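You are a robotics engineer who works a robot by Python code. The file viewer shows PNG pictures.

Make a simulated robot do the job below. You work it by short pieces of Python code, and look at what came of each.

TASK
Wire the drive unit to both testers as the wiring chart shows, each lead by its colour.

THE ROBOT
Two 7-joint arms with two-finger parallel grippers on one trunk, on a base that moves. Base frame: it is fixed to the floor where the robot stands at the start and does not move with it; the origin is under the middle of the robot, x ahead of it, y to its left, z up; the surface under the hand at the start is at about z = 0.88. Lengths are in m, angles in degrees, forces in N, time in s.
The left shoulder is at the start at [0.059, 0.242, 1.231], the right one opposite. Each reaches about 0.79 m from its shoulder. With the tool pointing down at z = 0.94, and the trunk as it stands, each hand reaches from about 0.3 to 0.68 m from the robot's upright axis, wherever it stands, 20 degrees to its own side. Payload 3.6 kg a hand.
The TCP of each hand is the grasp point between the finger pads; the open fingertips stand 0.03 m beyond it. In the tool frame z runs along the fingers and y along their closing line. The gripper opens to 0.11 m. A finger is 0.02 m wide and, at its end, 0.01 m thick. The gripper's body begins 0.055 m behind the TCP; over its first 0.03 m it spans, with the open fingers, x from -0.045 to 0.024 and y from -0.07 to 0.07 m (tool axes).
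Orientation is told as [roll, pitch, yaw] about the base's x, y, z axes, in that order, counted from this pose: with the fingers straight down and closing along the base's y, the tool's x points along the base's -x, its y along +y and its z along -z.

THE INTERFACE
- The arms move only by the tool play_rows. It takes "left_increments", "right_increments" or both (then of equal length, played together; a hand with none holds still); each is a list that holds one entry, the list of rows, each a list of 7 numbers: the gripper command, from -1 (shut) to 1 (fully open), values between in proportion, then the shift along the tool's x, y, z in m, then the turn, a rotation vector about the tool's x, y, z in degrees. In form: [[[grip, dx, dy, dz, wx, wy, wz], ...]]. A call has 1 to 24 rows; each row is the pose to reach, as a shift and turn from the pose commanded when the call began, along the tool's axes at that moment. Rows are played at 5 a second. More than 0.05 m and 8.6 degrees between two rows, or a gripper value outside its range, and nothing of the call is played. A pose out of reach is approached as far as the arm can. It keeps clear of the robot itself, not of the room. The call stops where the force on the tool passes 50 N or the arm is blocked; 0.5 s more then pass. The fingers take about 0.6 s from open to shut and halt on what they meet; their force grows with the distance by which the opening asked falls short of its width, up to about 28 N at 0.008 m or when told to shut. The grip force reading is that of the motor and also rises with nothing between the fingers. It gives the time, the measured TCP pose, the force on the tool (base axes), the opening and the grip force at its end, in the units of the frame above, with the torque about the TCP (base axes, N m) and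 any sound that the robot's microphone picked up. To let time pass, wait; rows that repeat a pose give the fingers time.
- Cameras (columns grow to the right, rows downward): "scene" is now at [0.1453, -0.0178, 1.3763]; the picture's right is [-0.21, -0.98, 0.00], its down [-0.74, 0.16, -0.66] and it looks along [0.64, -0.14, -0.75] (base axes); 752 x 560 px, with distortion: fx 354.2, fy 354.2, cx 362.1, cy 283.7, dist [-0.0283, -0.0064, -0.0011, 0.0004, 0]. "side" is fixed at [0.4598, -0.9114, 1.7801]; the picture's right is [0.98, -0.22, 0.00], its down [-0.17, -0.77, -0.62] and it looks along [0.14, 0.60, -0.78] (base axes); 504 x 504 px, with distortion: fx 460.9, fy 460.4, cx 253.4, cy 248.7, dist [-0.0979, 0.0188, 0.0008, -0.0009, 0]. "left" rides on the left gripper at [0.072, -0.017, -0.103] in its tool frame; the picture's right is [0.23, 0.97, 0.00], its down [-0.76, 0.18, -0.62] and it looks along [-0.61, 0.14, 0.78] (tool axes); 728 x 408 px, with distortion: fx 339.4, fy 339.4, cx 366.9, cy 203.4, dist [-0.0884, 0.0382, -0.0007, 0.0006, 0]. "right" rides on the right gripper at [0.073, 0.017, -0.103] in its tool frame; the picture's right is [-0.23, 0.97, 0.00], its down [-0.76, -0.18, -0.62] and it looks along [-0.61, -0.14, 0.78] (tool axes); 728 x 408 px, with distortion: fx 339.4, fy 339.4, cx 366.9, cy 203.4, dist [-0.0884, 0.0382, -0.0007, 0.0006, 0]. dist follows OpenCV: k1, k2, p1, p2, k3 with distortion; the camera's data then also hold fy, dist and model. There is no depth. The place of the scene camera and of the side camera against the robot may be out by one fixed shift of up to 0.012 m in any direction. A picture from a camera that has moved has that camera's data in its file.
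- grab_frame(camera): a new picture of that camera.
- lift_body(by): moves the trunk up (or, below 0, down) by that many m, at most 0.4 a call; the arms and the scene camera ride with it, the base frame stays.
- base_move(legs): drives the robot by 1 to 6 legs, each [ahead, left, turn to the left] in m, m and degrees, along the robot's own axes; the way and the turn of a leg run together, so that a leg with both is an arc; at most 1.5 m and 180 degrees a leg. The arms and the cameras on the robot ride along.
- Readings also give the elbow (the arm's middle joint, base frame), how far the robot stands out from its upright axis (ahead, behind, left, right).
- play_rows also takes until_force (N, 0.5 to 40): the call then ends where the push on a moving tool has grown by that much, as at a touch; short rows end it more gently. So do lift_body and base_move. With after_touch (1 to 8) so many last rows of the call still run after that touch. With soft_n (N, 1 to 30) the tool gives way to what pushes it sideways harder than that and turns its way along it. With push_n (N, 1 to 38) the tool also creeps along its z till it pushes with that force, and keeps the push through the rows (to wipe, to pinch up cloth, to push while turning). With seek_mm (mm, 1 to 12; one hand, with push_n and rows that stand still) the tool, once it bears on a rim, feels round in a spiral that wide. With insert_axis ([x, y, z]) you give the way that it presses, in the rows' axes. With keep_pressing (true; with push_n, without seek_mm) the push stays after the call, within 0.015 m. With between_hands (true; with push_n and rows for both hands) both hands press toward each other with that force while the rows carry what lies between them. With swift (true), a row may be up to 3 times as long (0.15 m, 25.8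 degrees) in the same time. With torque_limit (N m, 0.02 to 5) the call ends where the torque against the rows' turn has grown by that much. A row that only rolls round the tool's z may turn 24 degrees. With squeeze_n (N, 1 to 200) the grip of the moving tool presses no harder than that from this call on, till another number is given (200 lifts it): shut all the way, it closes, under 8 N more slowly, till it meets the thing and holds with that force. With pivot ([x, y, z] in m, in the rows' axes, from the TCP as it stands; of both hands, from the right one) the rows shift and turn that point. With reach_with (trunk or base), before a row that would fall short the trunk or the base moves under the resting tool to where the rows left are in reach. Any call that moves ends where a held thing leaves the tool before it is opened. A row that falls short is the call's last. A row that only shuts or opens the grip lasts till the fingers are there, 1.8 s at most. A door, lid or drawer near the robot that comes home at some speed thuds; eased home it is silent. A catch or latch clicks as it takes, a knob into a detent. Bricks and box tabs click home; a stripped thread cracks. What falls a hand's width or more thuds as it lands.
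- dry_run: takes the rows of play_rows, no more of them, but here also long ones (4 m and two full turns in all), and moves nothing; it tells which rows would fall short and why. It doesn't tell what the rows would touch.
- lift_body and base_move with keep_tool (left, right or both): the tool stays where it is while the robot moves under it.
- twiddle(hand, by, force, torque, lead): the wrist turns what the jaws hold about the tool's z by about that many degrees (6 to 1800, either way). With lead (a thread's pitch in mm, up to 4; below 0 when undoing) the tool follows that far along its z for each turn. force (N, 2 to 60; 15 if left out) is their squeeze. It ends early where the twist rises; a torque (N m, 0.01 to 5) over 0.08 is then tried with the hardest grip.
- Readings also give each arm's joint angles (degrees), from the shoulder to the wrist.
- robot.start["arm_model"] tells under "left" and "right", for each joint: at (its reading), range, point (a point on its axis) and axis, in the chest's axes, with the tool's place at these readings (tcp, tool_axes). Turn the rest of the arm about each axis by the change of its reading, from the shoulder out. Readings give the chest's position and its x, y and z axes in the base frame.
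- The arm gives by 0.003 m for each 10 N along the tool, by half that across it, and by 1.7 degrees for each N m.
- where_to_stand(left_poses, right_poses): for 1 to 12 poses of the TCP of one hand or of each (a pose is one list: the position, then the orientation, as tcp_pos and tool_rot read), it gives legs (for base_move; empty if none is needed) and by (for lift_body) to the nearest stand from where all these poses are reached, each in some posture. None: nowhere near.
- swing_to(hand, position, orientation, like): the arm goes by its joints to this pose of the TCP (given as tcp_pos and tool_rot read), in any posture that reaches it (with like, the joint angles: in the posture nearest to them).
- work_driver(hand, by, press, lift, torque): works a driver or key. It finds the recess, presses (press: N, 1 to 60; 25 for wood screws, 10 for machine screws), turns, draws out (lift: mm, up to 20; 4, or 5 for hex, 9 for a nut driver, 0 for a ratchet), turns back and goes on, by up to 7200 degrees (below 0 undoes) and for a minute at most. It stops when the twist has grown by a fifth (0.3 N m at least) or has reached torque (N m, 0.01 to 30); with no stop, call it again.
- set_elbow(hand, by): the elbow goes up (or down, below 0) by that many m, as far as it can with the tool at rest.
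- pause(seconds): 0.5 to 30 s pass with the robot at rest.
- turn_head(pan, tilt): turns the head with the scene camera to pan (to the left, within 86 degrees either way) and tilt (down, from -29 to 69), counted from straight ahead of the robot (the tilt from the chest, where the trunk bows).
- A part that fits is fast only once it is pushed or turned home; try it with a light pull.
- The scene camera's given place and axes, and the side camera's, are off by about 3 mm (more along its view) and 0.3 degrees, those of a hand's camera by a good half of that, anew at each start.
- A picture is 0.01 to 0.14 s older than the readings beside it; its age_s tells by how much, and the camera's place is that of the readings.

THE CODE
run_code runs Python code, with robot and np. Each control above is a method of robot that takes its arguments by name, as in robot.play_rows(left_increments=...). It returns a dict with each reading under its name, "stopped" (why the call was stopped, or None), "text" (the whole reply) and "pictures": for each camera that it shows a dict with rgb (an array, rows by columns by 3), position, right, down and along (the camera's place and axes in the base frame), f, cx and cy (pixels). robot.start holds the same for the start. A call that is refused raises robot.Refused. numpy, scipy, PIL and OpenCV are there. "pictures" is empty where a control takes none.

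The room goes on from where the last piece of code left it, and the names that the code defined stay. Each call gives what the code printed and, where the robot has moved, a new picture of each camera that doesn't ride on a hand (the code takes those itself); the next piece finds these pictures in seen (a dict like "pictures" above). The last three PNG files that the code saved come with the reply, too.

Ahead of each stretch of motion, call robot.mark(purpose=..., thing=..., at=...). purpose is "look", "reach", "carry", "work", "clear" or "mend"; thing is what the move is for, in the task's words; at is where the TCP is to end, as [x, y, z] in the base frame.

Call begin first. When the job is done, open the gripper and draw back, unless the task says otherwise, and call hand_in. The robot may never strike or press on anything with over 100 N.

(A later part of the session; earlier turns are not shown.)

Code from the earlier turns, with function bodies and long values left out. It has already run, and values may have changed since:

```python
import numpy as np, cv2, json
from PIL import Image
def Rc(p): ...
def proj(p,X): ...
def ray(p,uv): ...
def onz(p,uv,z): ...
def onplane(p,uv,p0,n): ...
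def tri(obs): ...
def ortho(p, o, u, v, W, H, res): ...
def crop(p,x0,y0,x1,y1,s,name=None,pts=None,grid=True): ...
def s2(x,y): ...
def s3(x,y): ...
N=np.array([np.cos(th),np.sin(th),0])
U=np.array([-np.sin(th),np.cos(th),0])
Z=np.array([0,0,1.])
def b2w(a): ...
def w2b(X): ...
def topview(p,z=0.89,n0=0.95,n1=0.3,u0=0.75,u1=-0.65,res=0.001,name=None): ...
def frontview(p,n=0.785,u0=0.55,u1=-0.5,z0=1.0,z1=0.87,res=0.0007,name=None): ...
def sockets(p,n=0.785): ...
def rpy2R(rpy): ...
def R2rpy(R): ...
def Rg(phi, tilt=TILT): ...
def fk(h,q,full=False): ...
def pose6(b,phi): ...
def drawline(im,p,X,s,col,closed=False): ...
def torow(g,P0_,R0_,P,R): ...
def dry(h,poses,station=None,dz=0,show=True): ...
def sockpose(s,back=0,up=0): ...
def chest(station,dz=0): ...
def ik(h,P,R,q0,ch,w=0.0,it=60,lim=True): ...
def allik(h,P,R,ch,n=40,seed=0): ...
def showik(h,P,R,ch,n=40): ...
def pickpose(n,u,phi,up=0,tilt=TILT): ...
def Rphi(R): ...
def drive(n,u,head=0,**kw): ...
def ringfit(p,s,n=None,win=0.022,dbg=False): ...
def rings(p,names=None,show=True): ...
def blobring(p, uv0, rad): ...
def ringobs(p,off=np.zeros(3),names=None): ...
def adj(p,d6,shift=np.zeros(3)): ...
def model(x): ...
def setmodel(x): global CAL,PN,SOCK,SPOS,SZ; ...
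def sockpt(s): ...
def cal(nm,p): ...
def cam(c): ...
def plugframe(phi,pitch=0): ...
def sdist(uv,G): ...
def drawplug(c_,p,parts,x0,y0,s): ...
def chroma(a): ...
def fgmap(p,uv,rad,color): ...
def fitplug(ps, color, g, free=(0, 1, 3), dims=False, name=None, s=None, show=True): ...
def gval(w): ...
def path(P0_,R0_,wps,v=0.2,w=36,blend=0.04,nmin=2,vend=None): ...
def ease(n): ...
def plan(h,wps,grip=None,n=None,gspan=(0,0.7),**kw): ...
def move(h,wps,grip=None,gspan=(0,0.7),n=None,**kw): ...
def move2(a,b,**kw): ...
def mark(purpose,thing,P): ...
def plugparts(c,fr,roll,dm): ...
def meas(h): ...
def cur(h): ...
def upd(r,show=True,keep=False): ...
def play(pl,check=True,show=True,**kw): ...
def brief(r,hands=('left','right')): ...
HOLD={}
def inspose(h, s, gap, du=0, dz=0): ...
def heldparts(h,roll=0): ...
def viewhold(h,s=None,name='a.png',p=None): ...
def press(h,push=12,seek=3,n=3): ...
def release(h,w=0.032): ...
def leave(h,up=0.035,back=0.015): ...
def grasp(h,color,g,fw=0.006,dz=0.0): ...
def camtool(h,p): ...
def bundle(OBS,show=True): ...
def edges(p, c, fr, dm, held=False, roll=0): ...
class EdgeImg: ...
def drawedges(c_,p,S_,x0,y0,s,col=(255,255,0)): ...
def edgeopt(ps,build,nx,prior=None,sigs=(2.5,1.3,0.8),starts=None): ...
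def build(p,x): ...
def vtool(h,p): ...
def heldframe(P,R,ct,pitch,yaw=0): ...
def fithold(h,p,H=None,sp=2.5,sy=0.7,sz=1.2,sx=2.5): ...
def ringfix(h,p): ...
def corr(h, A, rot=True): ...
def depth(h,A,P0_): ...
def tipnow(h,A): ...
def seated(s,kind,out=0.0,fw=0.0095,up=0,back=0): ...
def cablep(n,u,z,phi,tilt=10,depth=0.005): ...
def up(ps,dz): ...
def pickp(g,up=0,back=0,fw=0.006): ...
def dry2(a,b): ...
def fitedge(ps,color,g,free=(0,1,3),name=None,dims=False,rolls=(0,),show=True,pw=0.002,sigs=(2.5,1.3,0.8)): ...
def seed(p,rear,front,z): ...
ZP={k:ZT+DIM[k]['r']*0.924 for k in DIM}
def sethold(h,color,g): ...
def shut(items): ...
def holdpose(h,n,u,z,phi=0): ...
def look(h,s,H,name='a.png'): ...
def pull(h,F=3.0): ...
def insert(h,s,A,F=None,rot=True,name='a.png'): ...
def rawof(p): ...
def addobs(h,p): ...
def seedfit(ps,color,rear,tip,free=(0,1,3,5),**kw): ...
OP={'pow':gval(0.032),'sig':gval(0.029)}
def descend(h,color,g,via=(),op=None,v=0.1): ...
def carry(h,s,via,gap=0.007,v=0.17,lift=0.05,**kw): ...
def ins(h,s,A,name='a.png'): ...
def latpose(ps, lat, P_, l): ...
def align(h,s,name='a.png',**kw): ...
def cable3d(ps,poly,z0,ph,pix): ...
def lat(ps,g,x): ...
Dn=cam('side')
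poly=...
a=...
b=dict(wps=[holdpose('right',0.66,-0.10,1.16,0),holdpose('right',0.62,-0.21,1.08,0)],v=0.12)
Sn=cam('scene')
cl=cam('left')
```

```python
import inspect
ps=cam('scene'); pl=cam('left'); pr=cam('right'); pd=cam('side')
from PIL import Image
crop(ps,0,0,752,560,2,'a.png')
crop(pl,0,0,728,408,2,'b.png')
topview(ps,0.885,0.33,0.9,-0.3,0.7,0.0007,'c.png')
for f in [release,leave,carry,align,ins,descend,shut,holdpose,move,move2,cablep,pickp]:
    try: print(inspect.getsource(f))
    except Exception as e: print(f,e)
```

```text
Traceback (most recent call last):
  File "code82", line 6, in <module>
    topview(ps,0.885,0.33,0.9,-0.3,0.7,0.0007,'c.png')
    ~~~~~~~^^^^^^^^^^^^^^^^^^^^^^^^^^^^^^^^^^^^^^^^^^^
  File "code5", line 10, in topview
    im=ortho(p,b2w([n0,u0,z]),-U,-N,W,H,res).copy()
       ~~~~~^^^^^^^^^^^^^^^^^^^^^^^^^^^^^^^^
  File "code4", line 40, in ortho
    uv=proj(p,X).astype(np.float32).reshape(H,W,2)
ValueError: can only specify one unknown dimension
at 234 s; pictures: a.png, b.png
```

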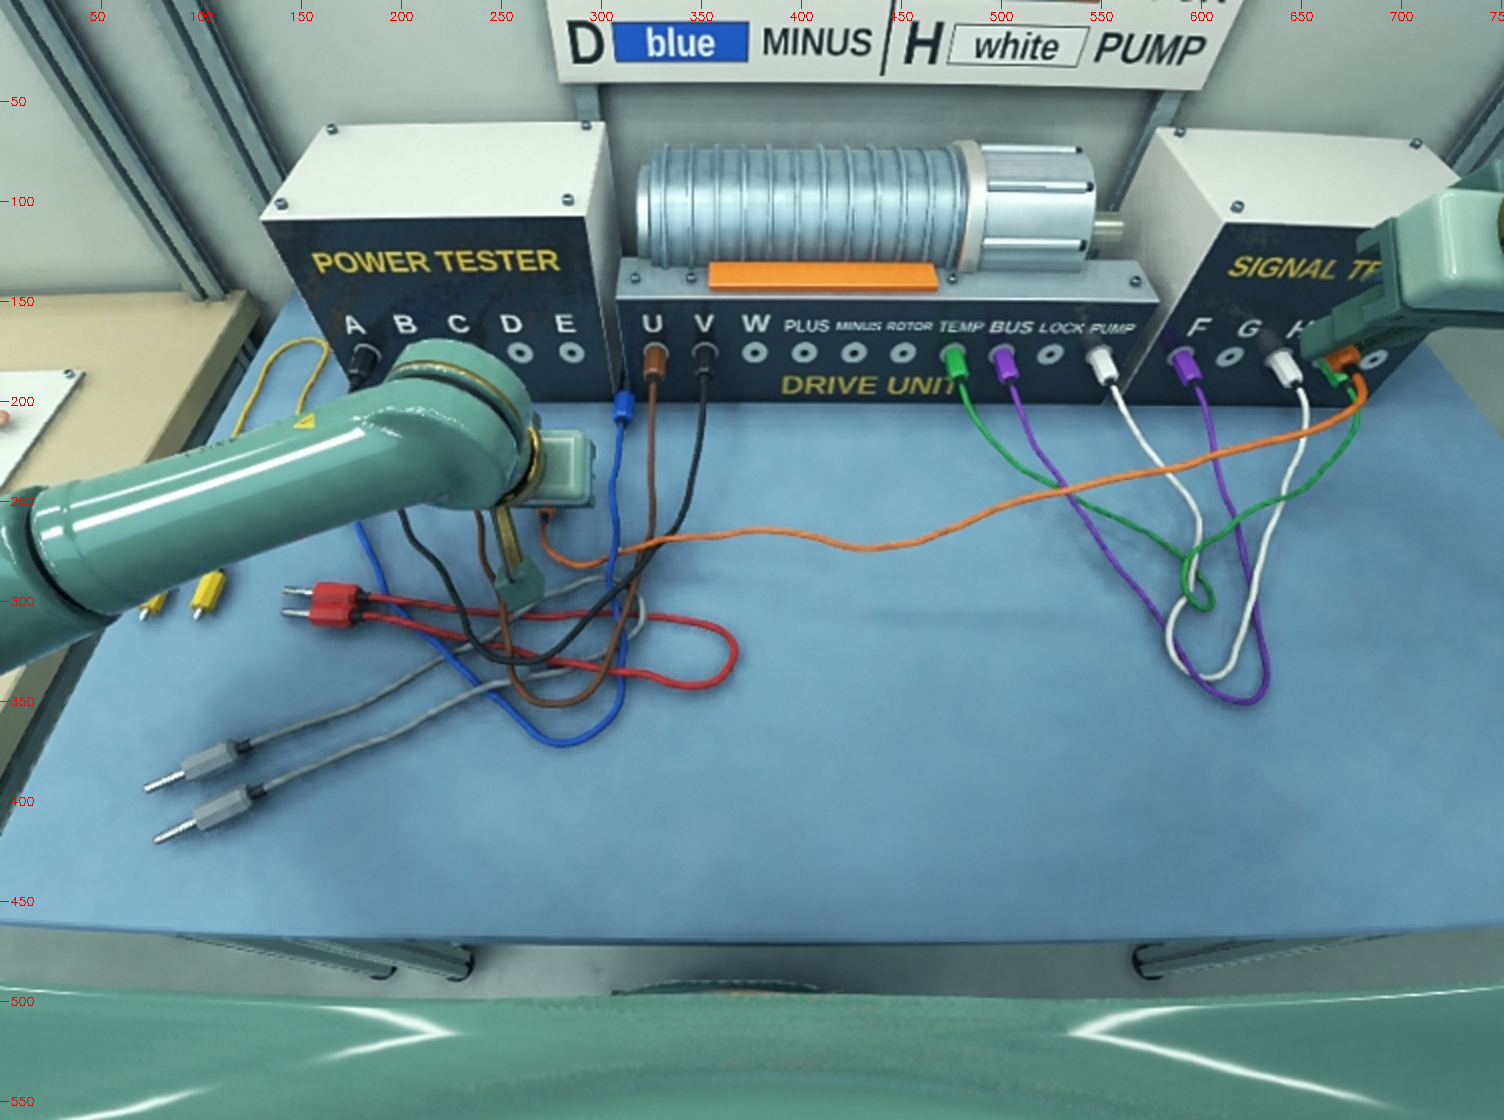

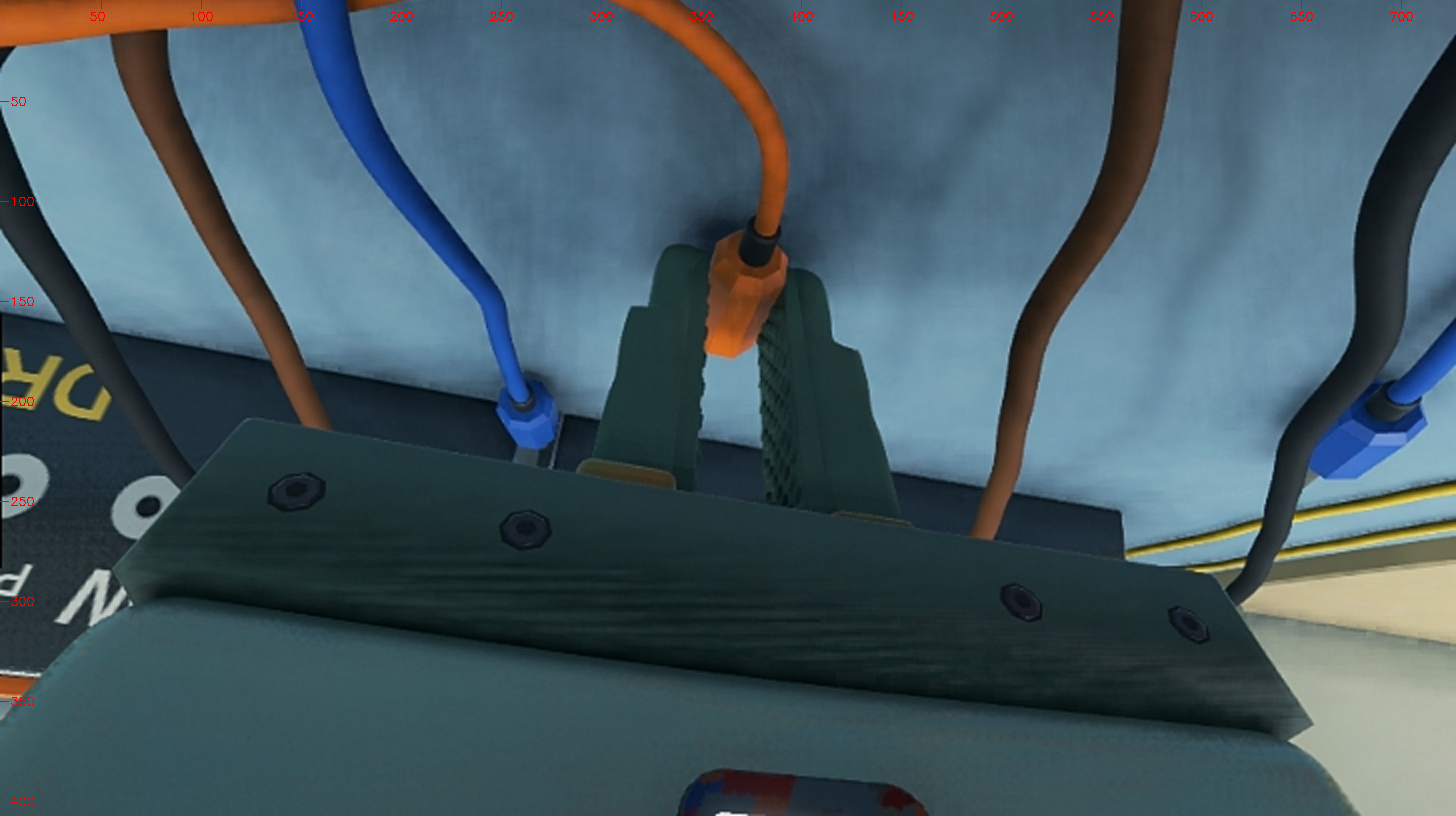

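```python
rest=(b2w([0.56,0.55,1.10]),Rg(20))
mark('clear','orange lead',rest[0])
release('left',0.028)
P,R=cur('left')
tg=holdpose('right',0.58,-0.53,1.10,0)
move('left',[(P+Z*0.06,R)],v=0.2,show=False)
HOLD.pop('left',None)
mark('carry','orange lead to K',tg[0])
P,R=cur('left')
r=move2(dict(wps=[(P+Z*0.06+U*0.03-N*0.01,R),rest],v=0.2,blend=0.04),dict(wps=[tg],v=0.15))
ps=cam('scene'); crop(ps,0,0,752,560,2,'a.png')
```

```text
t 238.9
  left [0.5602 0.5481 1.0999] phi/pitch [20.1 -0.1] F [-0.4 -1.2  1.2] w 0.0278 g 0.1 q [  73   83  -56  131  100 -106  100] el [0.26 0.7  1.22]
  right [ 0.5682 -0.5298  1.122 ] phi/pitch [-0.2 -0.1] F [ 1.1 -0.6 -0.1] w 0.0138 g 27.5 q [ 93  90 -75  68 122 -88   3] el [ 0.23 -0.4   1.23]
at 239 s; pictures: scene, side, a.png
```

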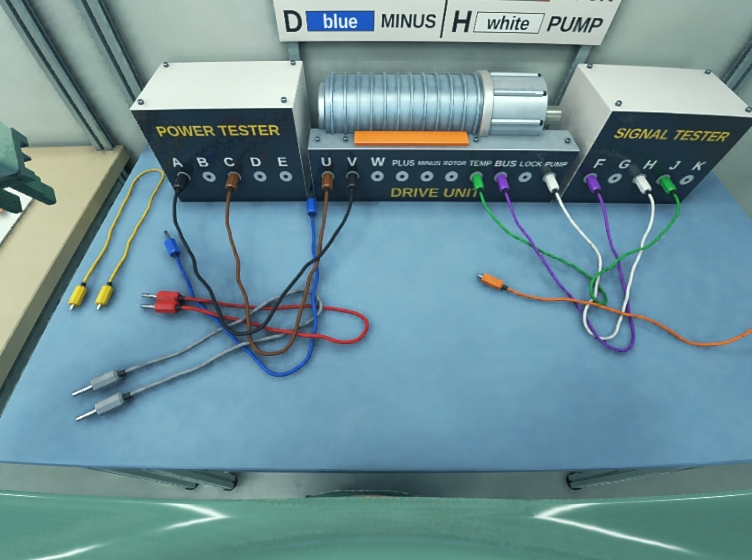

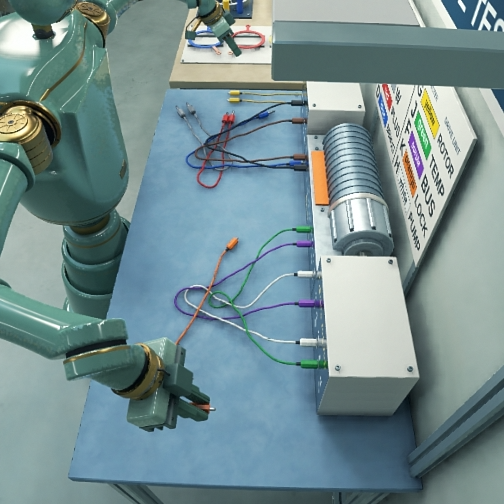

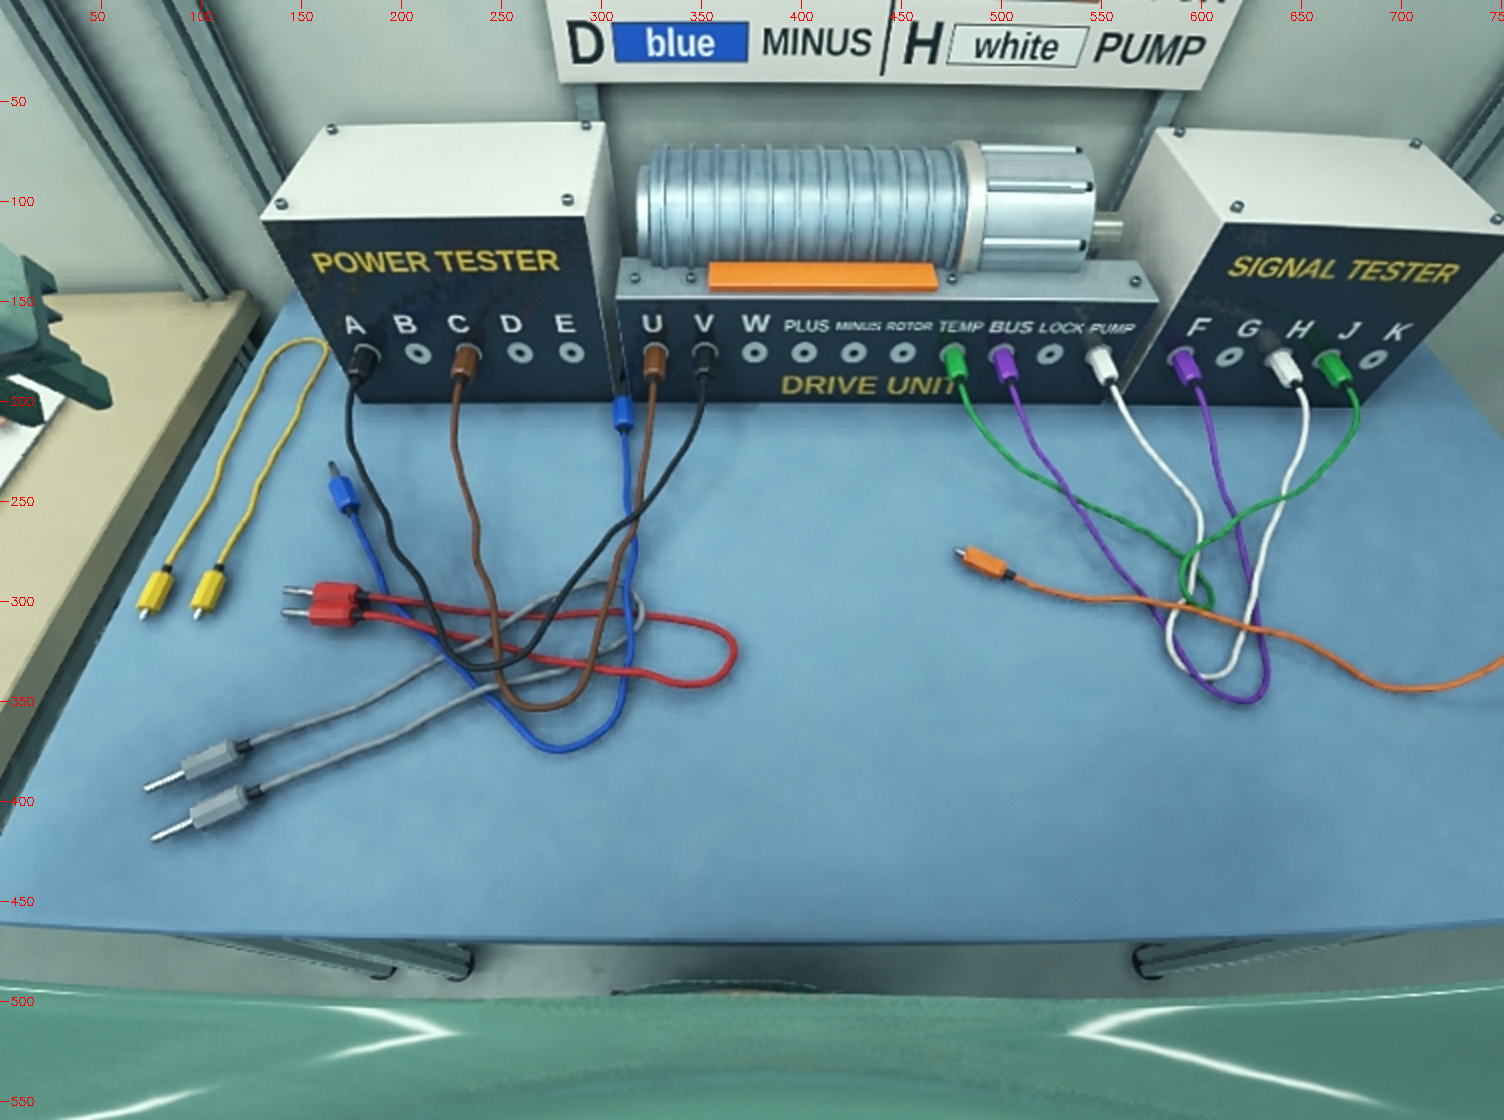

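```python
h='right'; s='K'
tg=inspose(h,s,0.008); mark('carry','orange lead to K',tg[0])
r=move(h,[holdpose(h,0.67,-0.46,1.00,0),inspose(h,s,0.03,dz=0.008),tg],v=0.17,blend=0.04)
A=align(h,s); print(A)
```

```text
t 241.1
  right [ 0.7338 -0.4275  0.964 ] phi/pitch [-0.1  0.1] F [1.1 1.1 0.4] w 0.0138 g 27.9 q [ 79  61 -79  49 110 -60   1] el [ 0.37 -0.34  1.18]
rings ['G'] shift [-0.7  0.9  0.1] res 0.02
held: fwd 0.0039 up -0.0232 lat -0.0001 pitch -1.2 yaw -0.1 score 0.97
socket - tip [gap,u,z] mm [10.2  0.8  0.7] plug yaw/pitch [-0.1 -1.2]
{'e': array([0.0102, 0.0008, 0.0007]), 'ang': (np.float64(-0.0757362899905282), np.float64(-1.1819800301705283)), 'H': {'color': 'orange', 'c': array([ 0.0082, -0.0001,  0.0221]), 'pitch': np.float64(-1.2026182345394214), 'kind': 'sig', 'yaw': np.float64(-0.05383664935407596)}, 'tip': array([ 0.637 , -0.6066,  0.941 ]), 'P': array([ 0.6077, -0.599 ,  0.9648]), 'R': array([[-0.8385,  0.2491,  0.4846],
       [ 0.2157,  0.9685, -0.1244],
       [-0.5003,  0.0002, -0.8658]]), 'd': array([ 0.968 , -0.2499, -0.0206]), 'p': {'position': array([ 0.5008, -0.5539,  1.0174]), 'right': array([0.4326, 0.8946, 0.1123]), 'down': array([ 0.2916, -0.2567,  0.9214]), 'along': array([ 0.8531, -0.3658, -0.3719]), 'f': 339.4, 'cx': 366.9, 'cy': 203.4, 'fy': 339.4, 'dist': array([-0.0884,  0.0382, -0.0007,  0.0006,  0.    ]), 'model': 'radial', 'age_s': 0.039, 'rgb': array([[[ 78, 113, 137],
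        [ 76, 112, 136],
        [ 77, 113, 137],
        ...,
        [ 73, 102, 127],
        [ 69,  98, 121],
        [ 65,  93, 115]],

       [[ 77, 111, 136],
        [ 76, 111, 135],
        [ 77, 113, 137],
        ...,
        [ 68,  97, 120],
        [ 65,  93, 115],
        [ 64,  91, 112]],

       [[ 76, 111, 135],
        [ 77, 112, 136],
        [ 77, 113, 136],
        ...,
        [ 62,  90, 111],
        [ 59,  85, 107],
        [ 60,  85, 106]],

       ...,

       [[133, 153, 145],
        [132, 154, 145],
        [130, 152, 144],
        ...,
        [ 69, 109, 112],
        [ 68, 109, 111],
        [ 69, 110, 113]],

       [[133, 153, 145],
        [131, 152, 145],
        [131, 152, 145],
        ...,
        [ 68, 108, 112],
        [ 67, 107, 111],
        [ 67, 106, 110]],

       [[131, 153, 145],
        [132, 152, 146],
        [132, 152, 147],
        ...,
        [ 70, 110, 114],
        [ 69, 107, 112],
        [ 68, 105, 111]]], shape=(408, 728, 3), dtype=uint8), 'raw': {'position': array([ 0.4967, -0.5534,  1.0183]), 'right': array([0.4337, 0.8939, 0.1135]), 'down': array([ 0.2921, -0.2587,  0.9207]), 'along': array([ 0.8524, -0.3662, -0.3733]), 'f': 339.4, 'cx': 366.9, 'cy': 203.4, 'fy': 339.4, 'dist': array([-0.0884,  0.0382, -0.0007,  0.0006,  0.    ]), 'model': 'radial', 'age_s': 0.039, 'rgb': array([[[ 78, 113, 137],
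        [ 76, 112, 136],
        [ 77, 113, 137],
        ...,
        [ 73, 102, 127],
        [ 69,  98, 121],
        [ 65,  93, 115]],

       [[ 77, 111, 136],
        [ 76, 111, 135],
        [ 77, 113, 137],
        ...,
        [ 68,  97, 120],
        [ 65,  93, 115],
        [ 64,  91, 112]],

       [[ 76, 111, 135],
        [ 77, 112, 136],
        [ 77, 113, 136],
        ...,
        [ 62,  90, 111],
        [ 59,  85, 107],
        [ 60,  85, 106]],

       ...,

       [[133, 153, 145],
        [132, 154, 145],
        [130, 152, 144],
        ...,
        [ 69, 109, 112],
        [ 68, 109, 111],
        [ 69, 110, 113]],

       [[133, 153, 145],
        [131, 152, 145],
        [131, 152, 145],
        ...,
        [ 68, 108, 112],
        [ 67, 107, 111],
        [ 67, 106, 110]],

       [[131, 153, 145],
        [132, 152, 146],
        [132, 152, 147],
        ...,
        [ 70, 110, 114],
        [ 69, 107, 112],
        [ 68, 105, 111]]], shape=(408, 728, 3), dtype=uint8)}}}
at 241 s; pictures: scene, side, a.png
```

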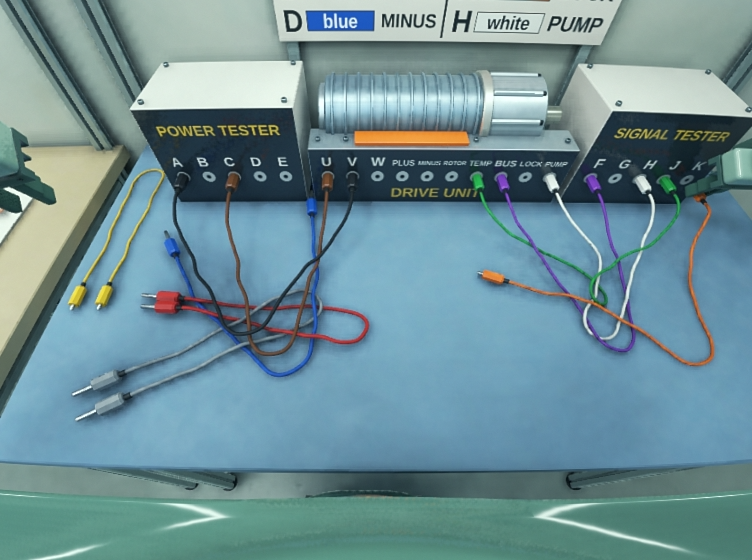

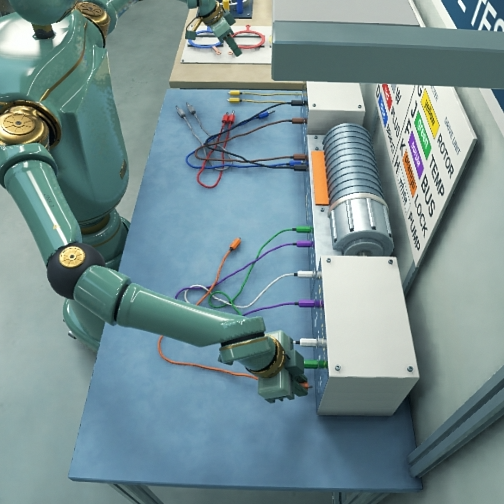

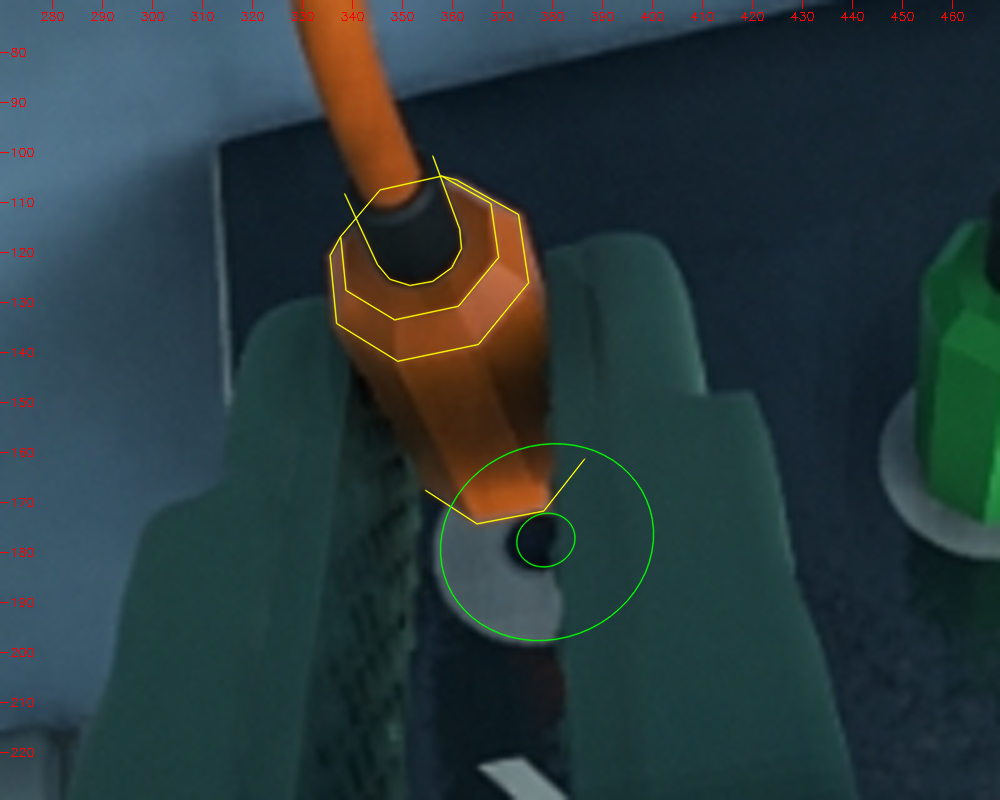

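```python
A['e']=A['e']+np.array([0,-0.0006,0.0002])
ok=ins(h,s,A); print(ok)
```

```text
t 244.2
  right [ 0.7534 -0.4282  0.9657] phi/pitch [ 0.3 -0.7] F [-6.3 -0.4  1.4] w 0.0138 g 27.9 q [ 80  53 -77  36 112 -64  -5] el [ 0.4  -0.32  1.17]
  > heard: snap
  > stopped in row 13 (right hand): the force on the tool changed by as much as was asked; the commanded pose now lies on the row's line, as far along as the tool got
depth 9.1 mm
pull: moved -0.4 mm F [ 4.3 -3.9 -3.1] []
no rings
OK
True
at 245 s; pictures: scene, side, a.png
```

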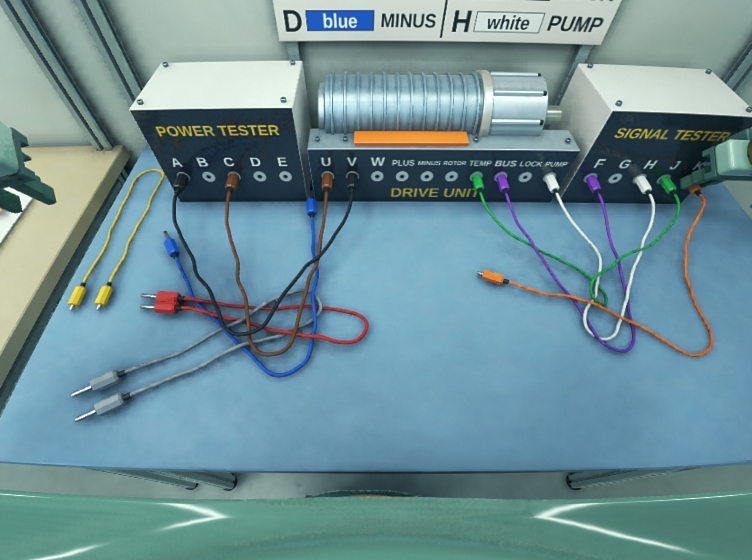

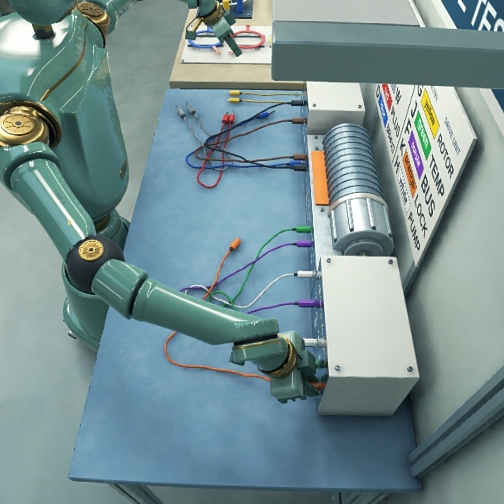

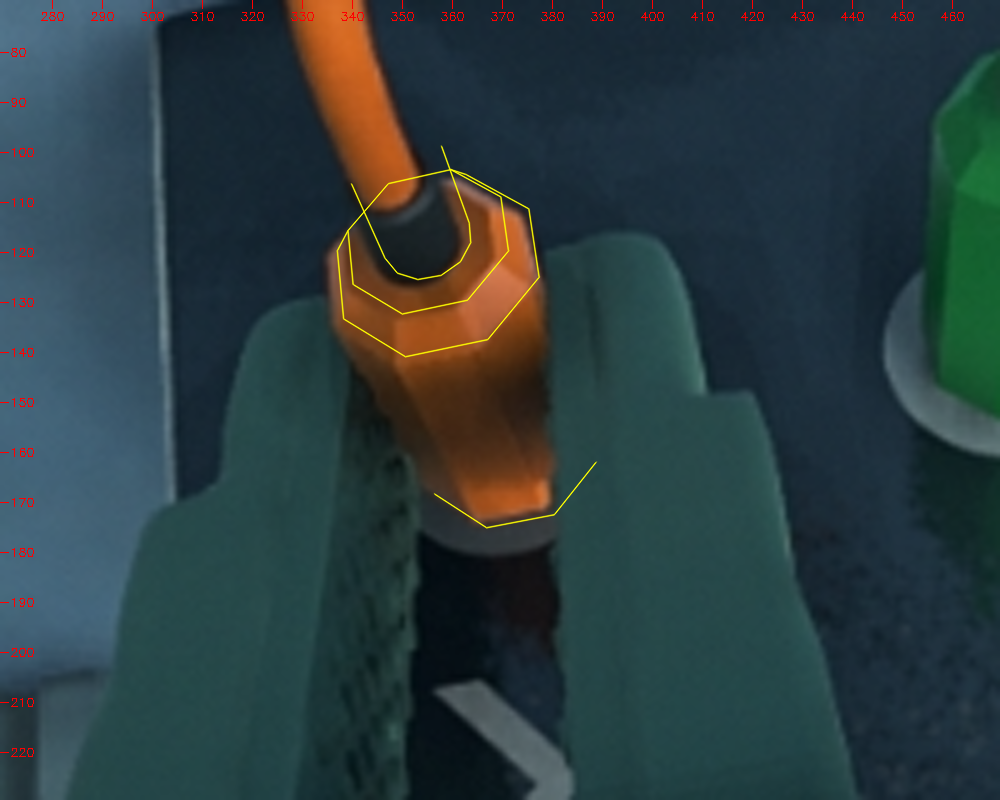

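```python
ps=cam('scene'); pd=cam('side')
g,_=seedfit([ps],'orange',(503,282),(478,272),name='a.png')
g,_=fitplug([ps,pd],'orange',g,name='b.png')
P,R=cur('right')
wps=[leave('right',.05,.025),(b2w([0.62,-0.25,1.03]),Rg(30)),pickp(g,0.05,0.02)]
dry('right',wps+[pickp(g)])
topview(ps,0.885,0.9,0.33,0.7,0.0,0.0006,'c.png');
```

```text
seed [ 0.596  -0.0488  0.8874 62.0037  0.      0.    ]
orange edge [ 0.5986 -0.0479  0.8874 66.9888  0.      0.4995] score 1.18 
orange [ 0.598  -0.0475  0.8874 66.2806  0.      0.4995] 
every row is in reach
at 245 s; pictures: scene, side, a.png, b.png, c.png
```

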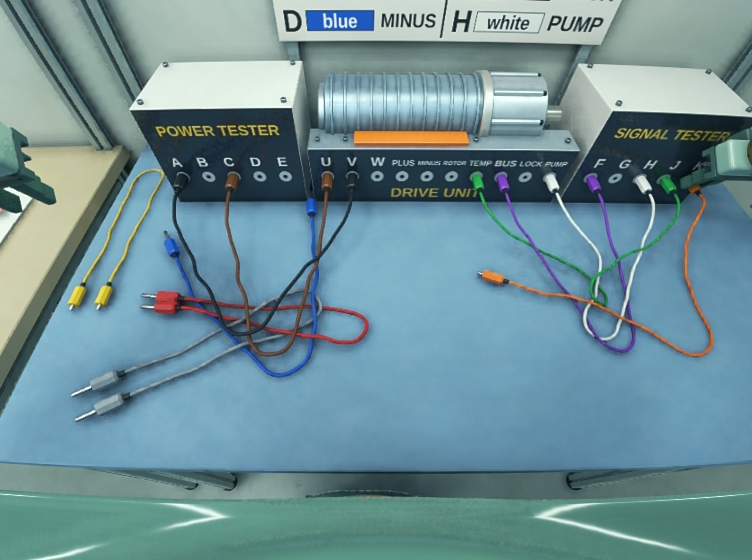

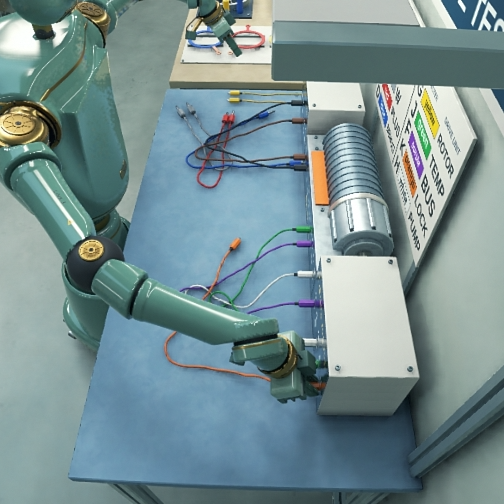

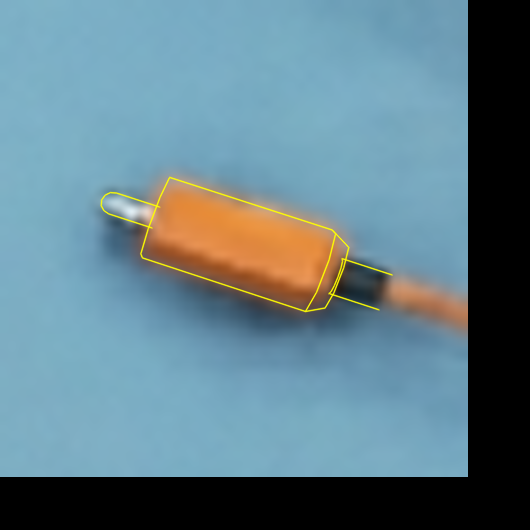

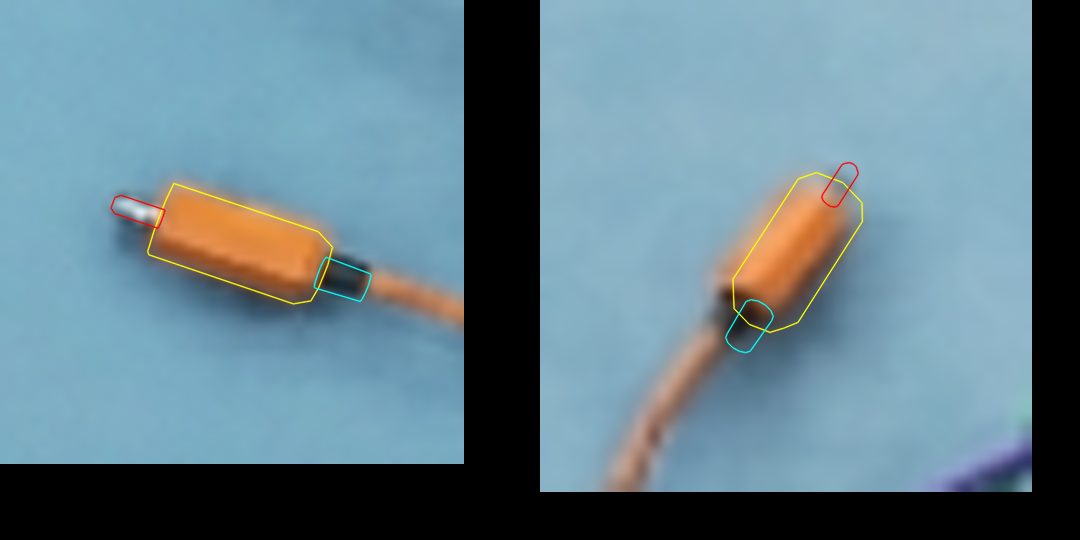

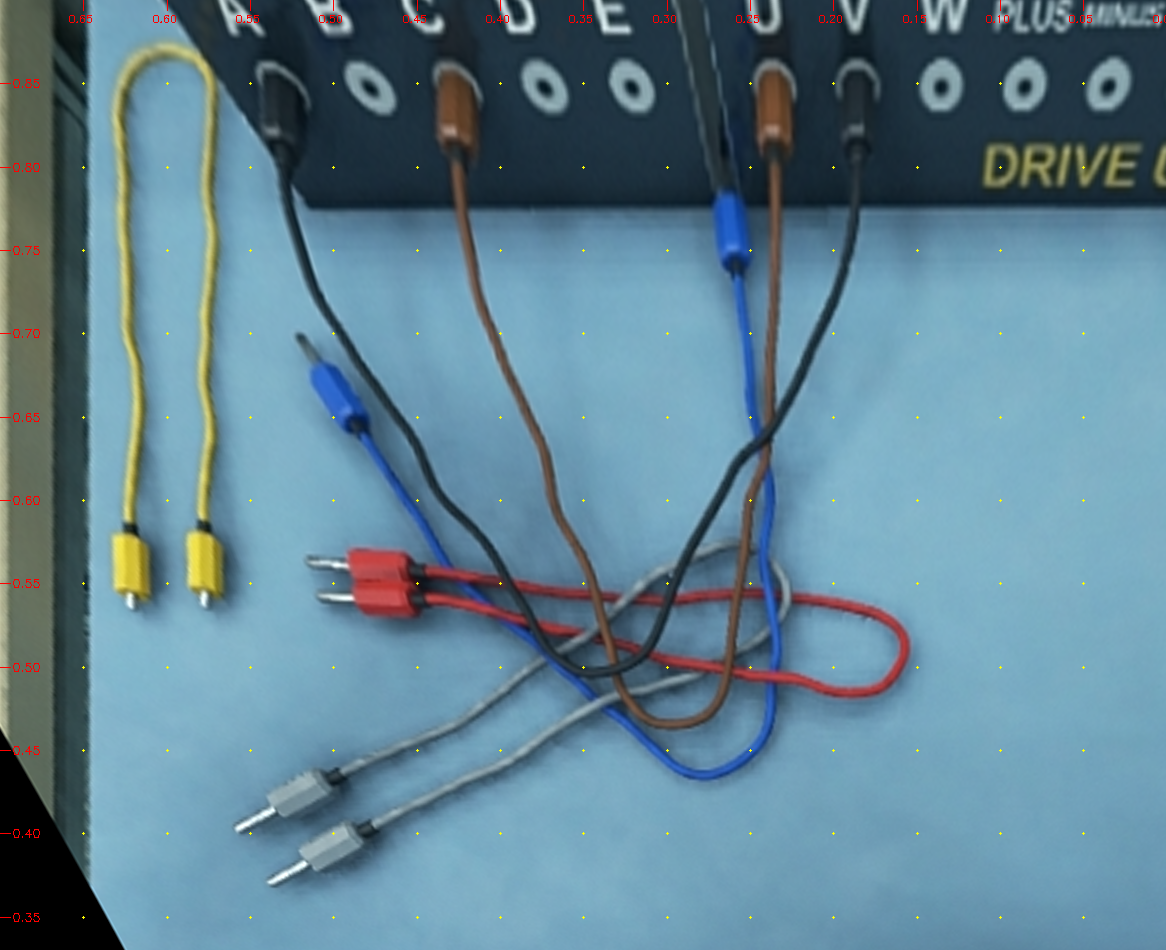

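```python
h='right'
g=np.array([0.5986,-0.0479,ZP['sig'],66.5,0,0])
mark('clear','orange lead',leave(h,.05,.025)[0]); release(h,0.028); HOLD.pop(h,None)
wps=[leave(h,.05,.025),(b2w([0.62,-0.25,1.03]),Rg(30)),pickp(g,0.05,0.02)]
mark('reach','orange lead',pickp(g)[0])
r=move(h,wps,v=0.22,w=40,grip=OP['sig'])
p=cam(h); g,_=fitedge([p],'orange',g,free=(0,1,3,5),sigs=(4,2,1),name='a.png'); crop(p,0,0,728,408,2,'b.png');
```

```text
t 249.3
  right [ 0.5869 -0.0774  0.9603] phi/pitch [66.7  0. ] F [ 0.6 -1.  -0.7] w 0.028 g 0.1 q [ 75  66 -84 114 104 -62  -6] el [ 0.34 -0.36  1.17]
orange edge [ 0.5961 -0.0456  0.8874 63.0993  0.      6.1364] score 1.04
at 249 s; pictures: scene, side, a.png, b.png
```

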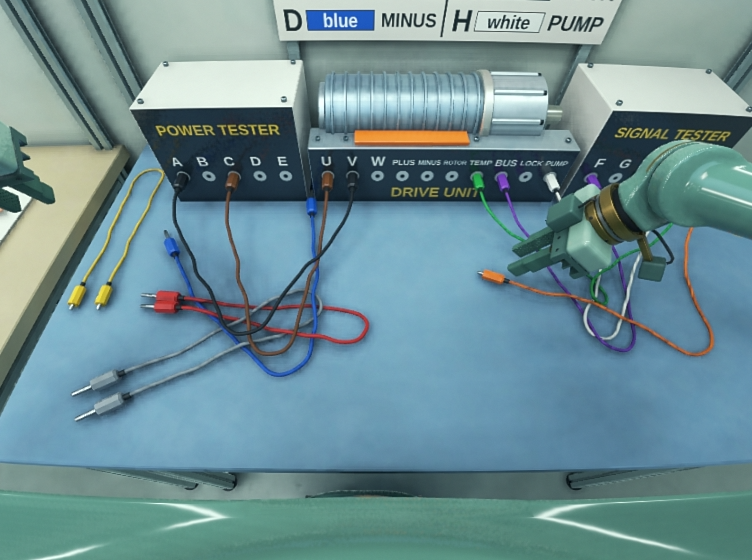

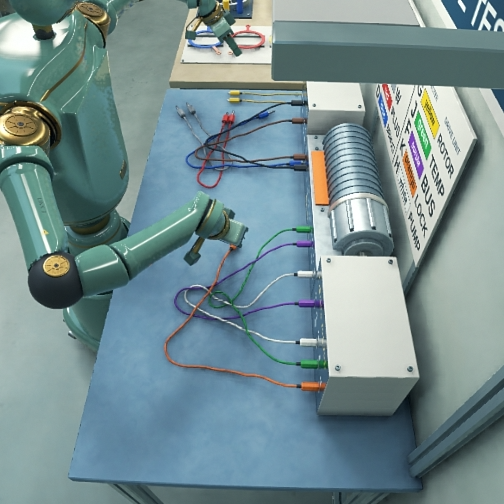

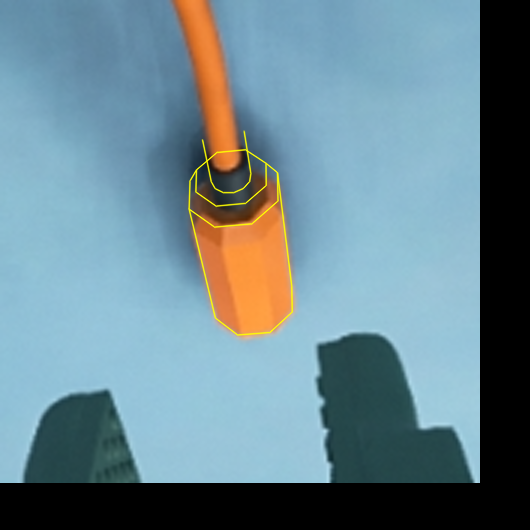

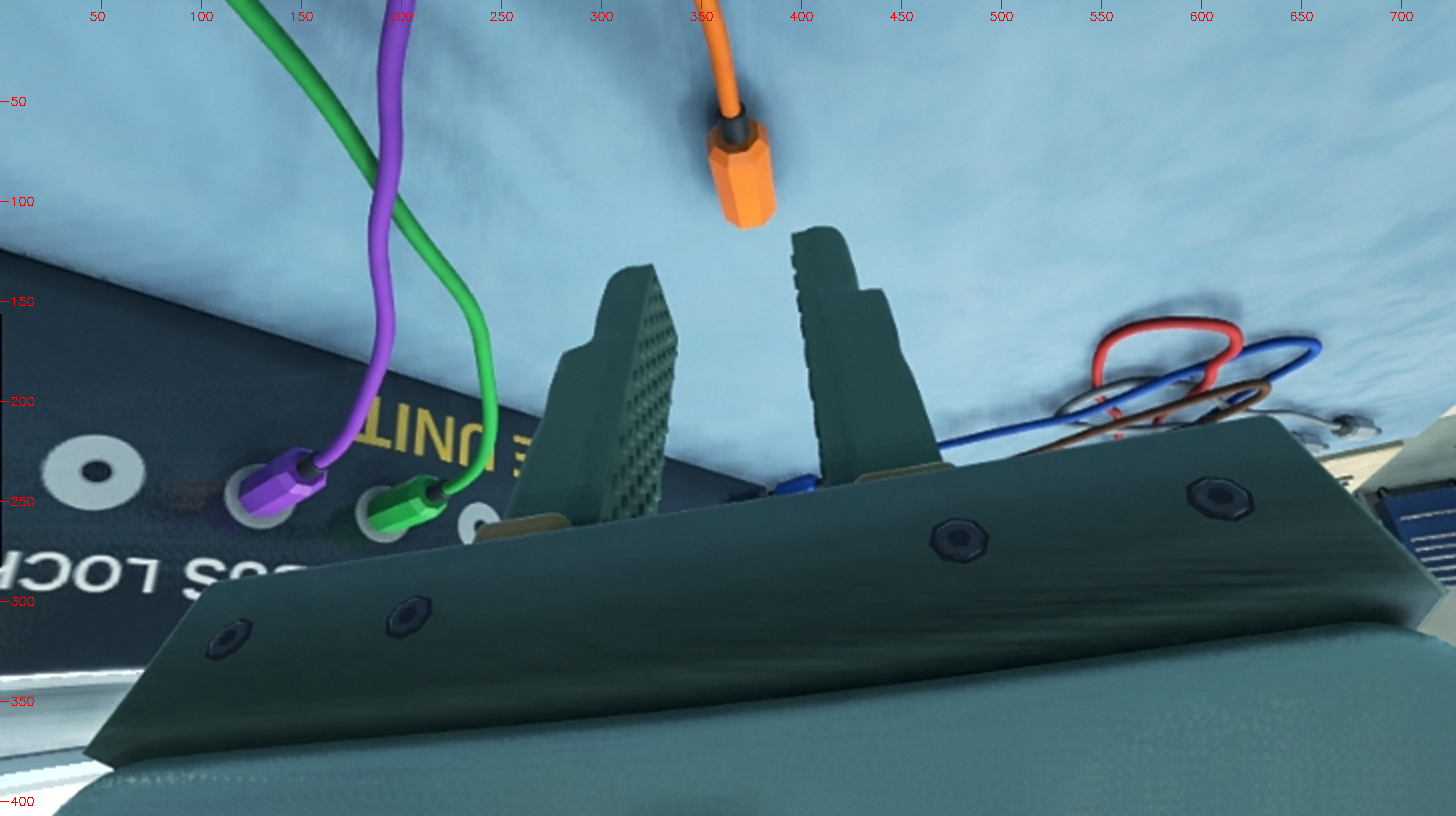

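```python
ps=cam('scene')
best=None
for pit,dz in [(0,0),(8,0.002),(-8,0.002),(-15,0.004)]:
    g0=g.copy(); g0[4]=pit; g0[2]+=dz
    g1,im=fitedge([p,ps],'orange',g0,free=(0,1,2,3,4,5),sigs=(3,2,1))
    best=im if best is None else np.vstack([best,im])
Image.fromarray(best).resize((best.shape[1]*2//3,best.shape[0]*2//3)).save('a.png')
```

```text
orange edge [ 0.5958 -0.0465  0.8904 62.7587 -5.6132 -2.0642] score 1.17 
orange edge [ 0.5958 -0.0465  0.8903 62.2823 -6.1873 -3.0068] score 1.16 
orange edge [ 0.5958 -0.0466  0.8903 62.3592 -6.26   -3.4522] score 1.17 
orange edge [ 0.5957 -0.0466  0.8904 62.4026 -6.3128 -3.4254] score 1.17
at 249 s; pictures: a.png
```

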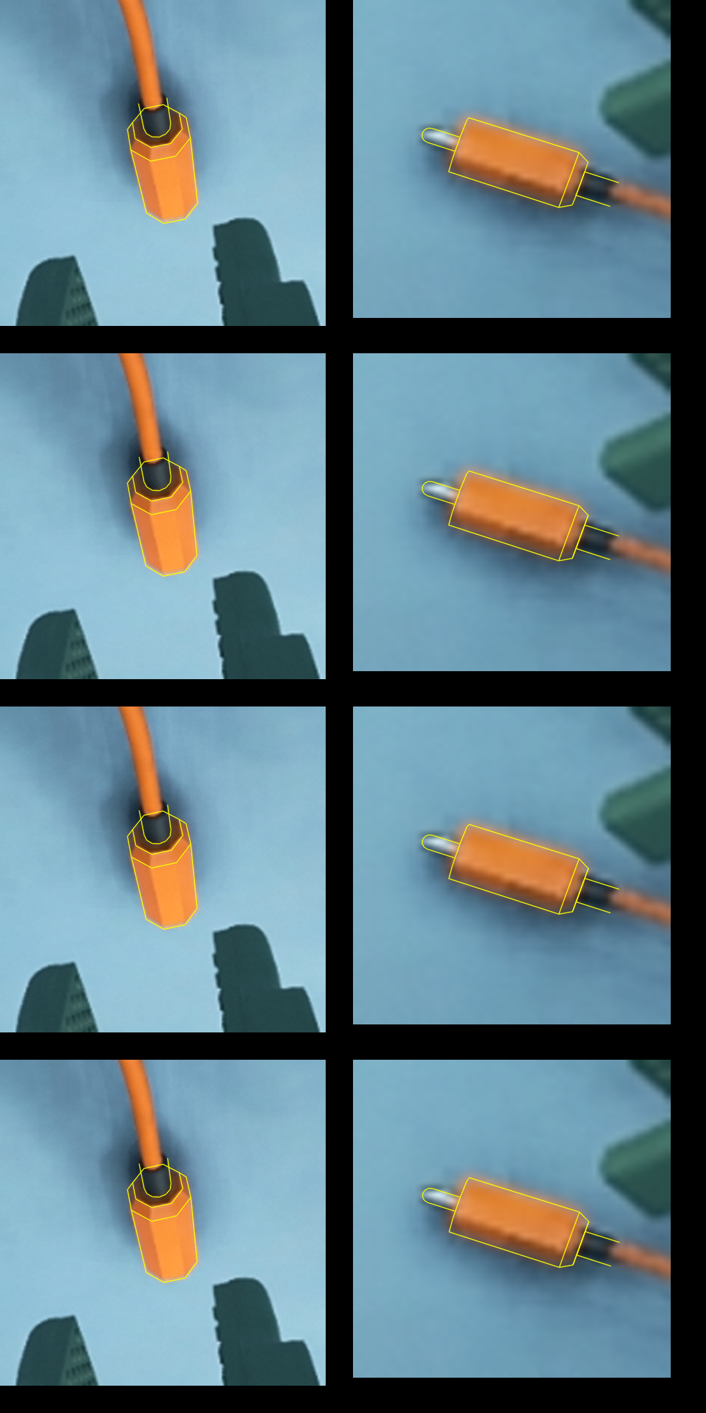

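```python
g=np.array([0.5958,-0.0463,0.8897,62.5,-6,0])
descend(h,'orange',g); shut([(h,'orange',g)])
s='LOCK'
carry(h,s,[(0.635,-0.09,0.98,25)],gap=0.008)
A=align(h,s)
```

```text
t 252.5
  right [ 0.5912 -0.0551  0.914 ] phi/pitch [62.3 -5.6] F [ 0.7  0.4 -0.2] w 0.0139 g 28.3 q [ 73  59 -87 111  93 -64   7] el [ 0.37 -0.34  1.15]
right hold fwd/up 0.0123 -0.0232
t 255.5
  right [ 0.7313 -0.1251  0.9648] phi/pitch [ 0.4 -0.1] F [0.6 0.1 0.5] w 0.0138 g 28.0 q [ 80  49 -85  93  77 -74  71] el [ 0.41 -0.3   1.17]
rings ['ROTOR', 'G'] shift [-0.1  0.2  0.4] res 0.02
held: fwd 0.0077 up -0.0230 lat 0.0002 pitch 0.5 yaw -0.3 score 1.03
socket - tip [gap,u,z] mm [ 6.3 -0.5  1.1] plug yaw/pitch [0.  0.3]
at 256 s; pictures: scene, side, a.png
```

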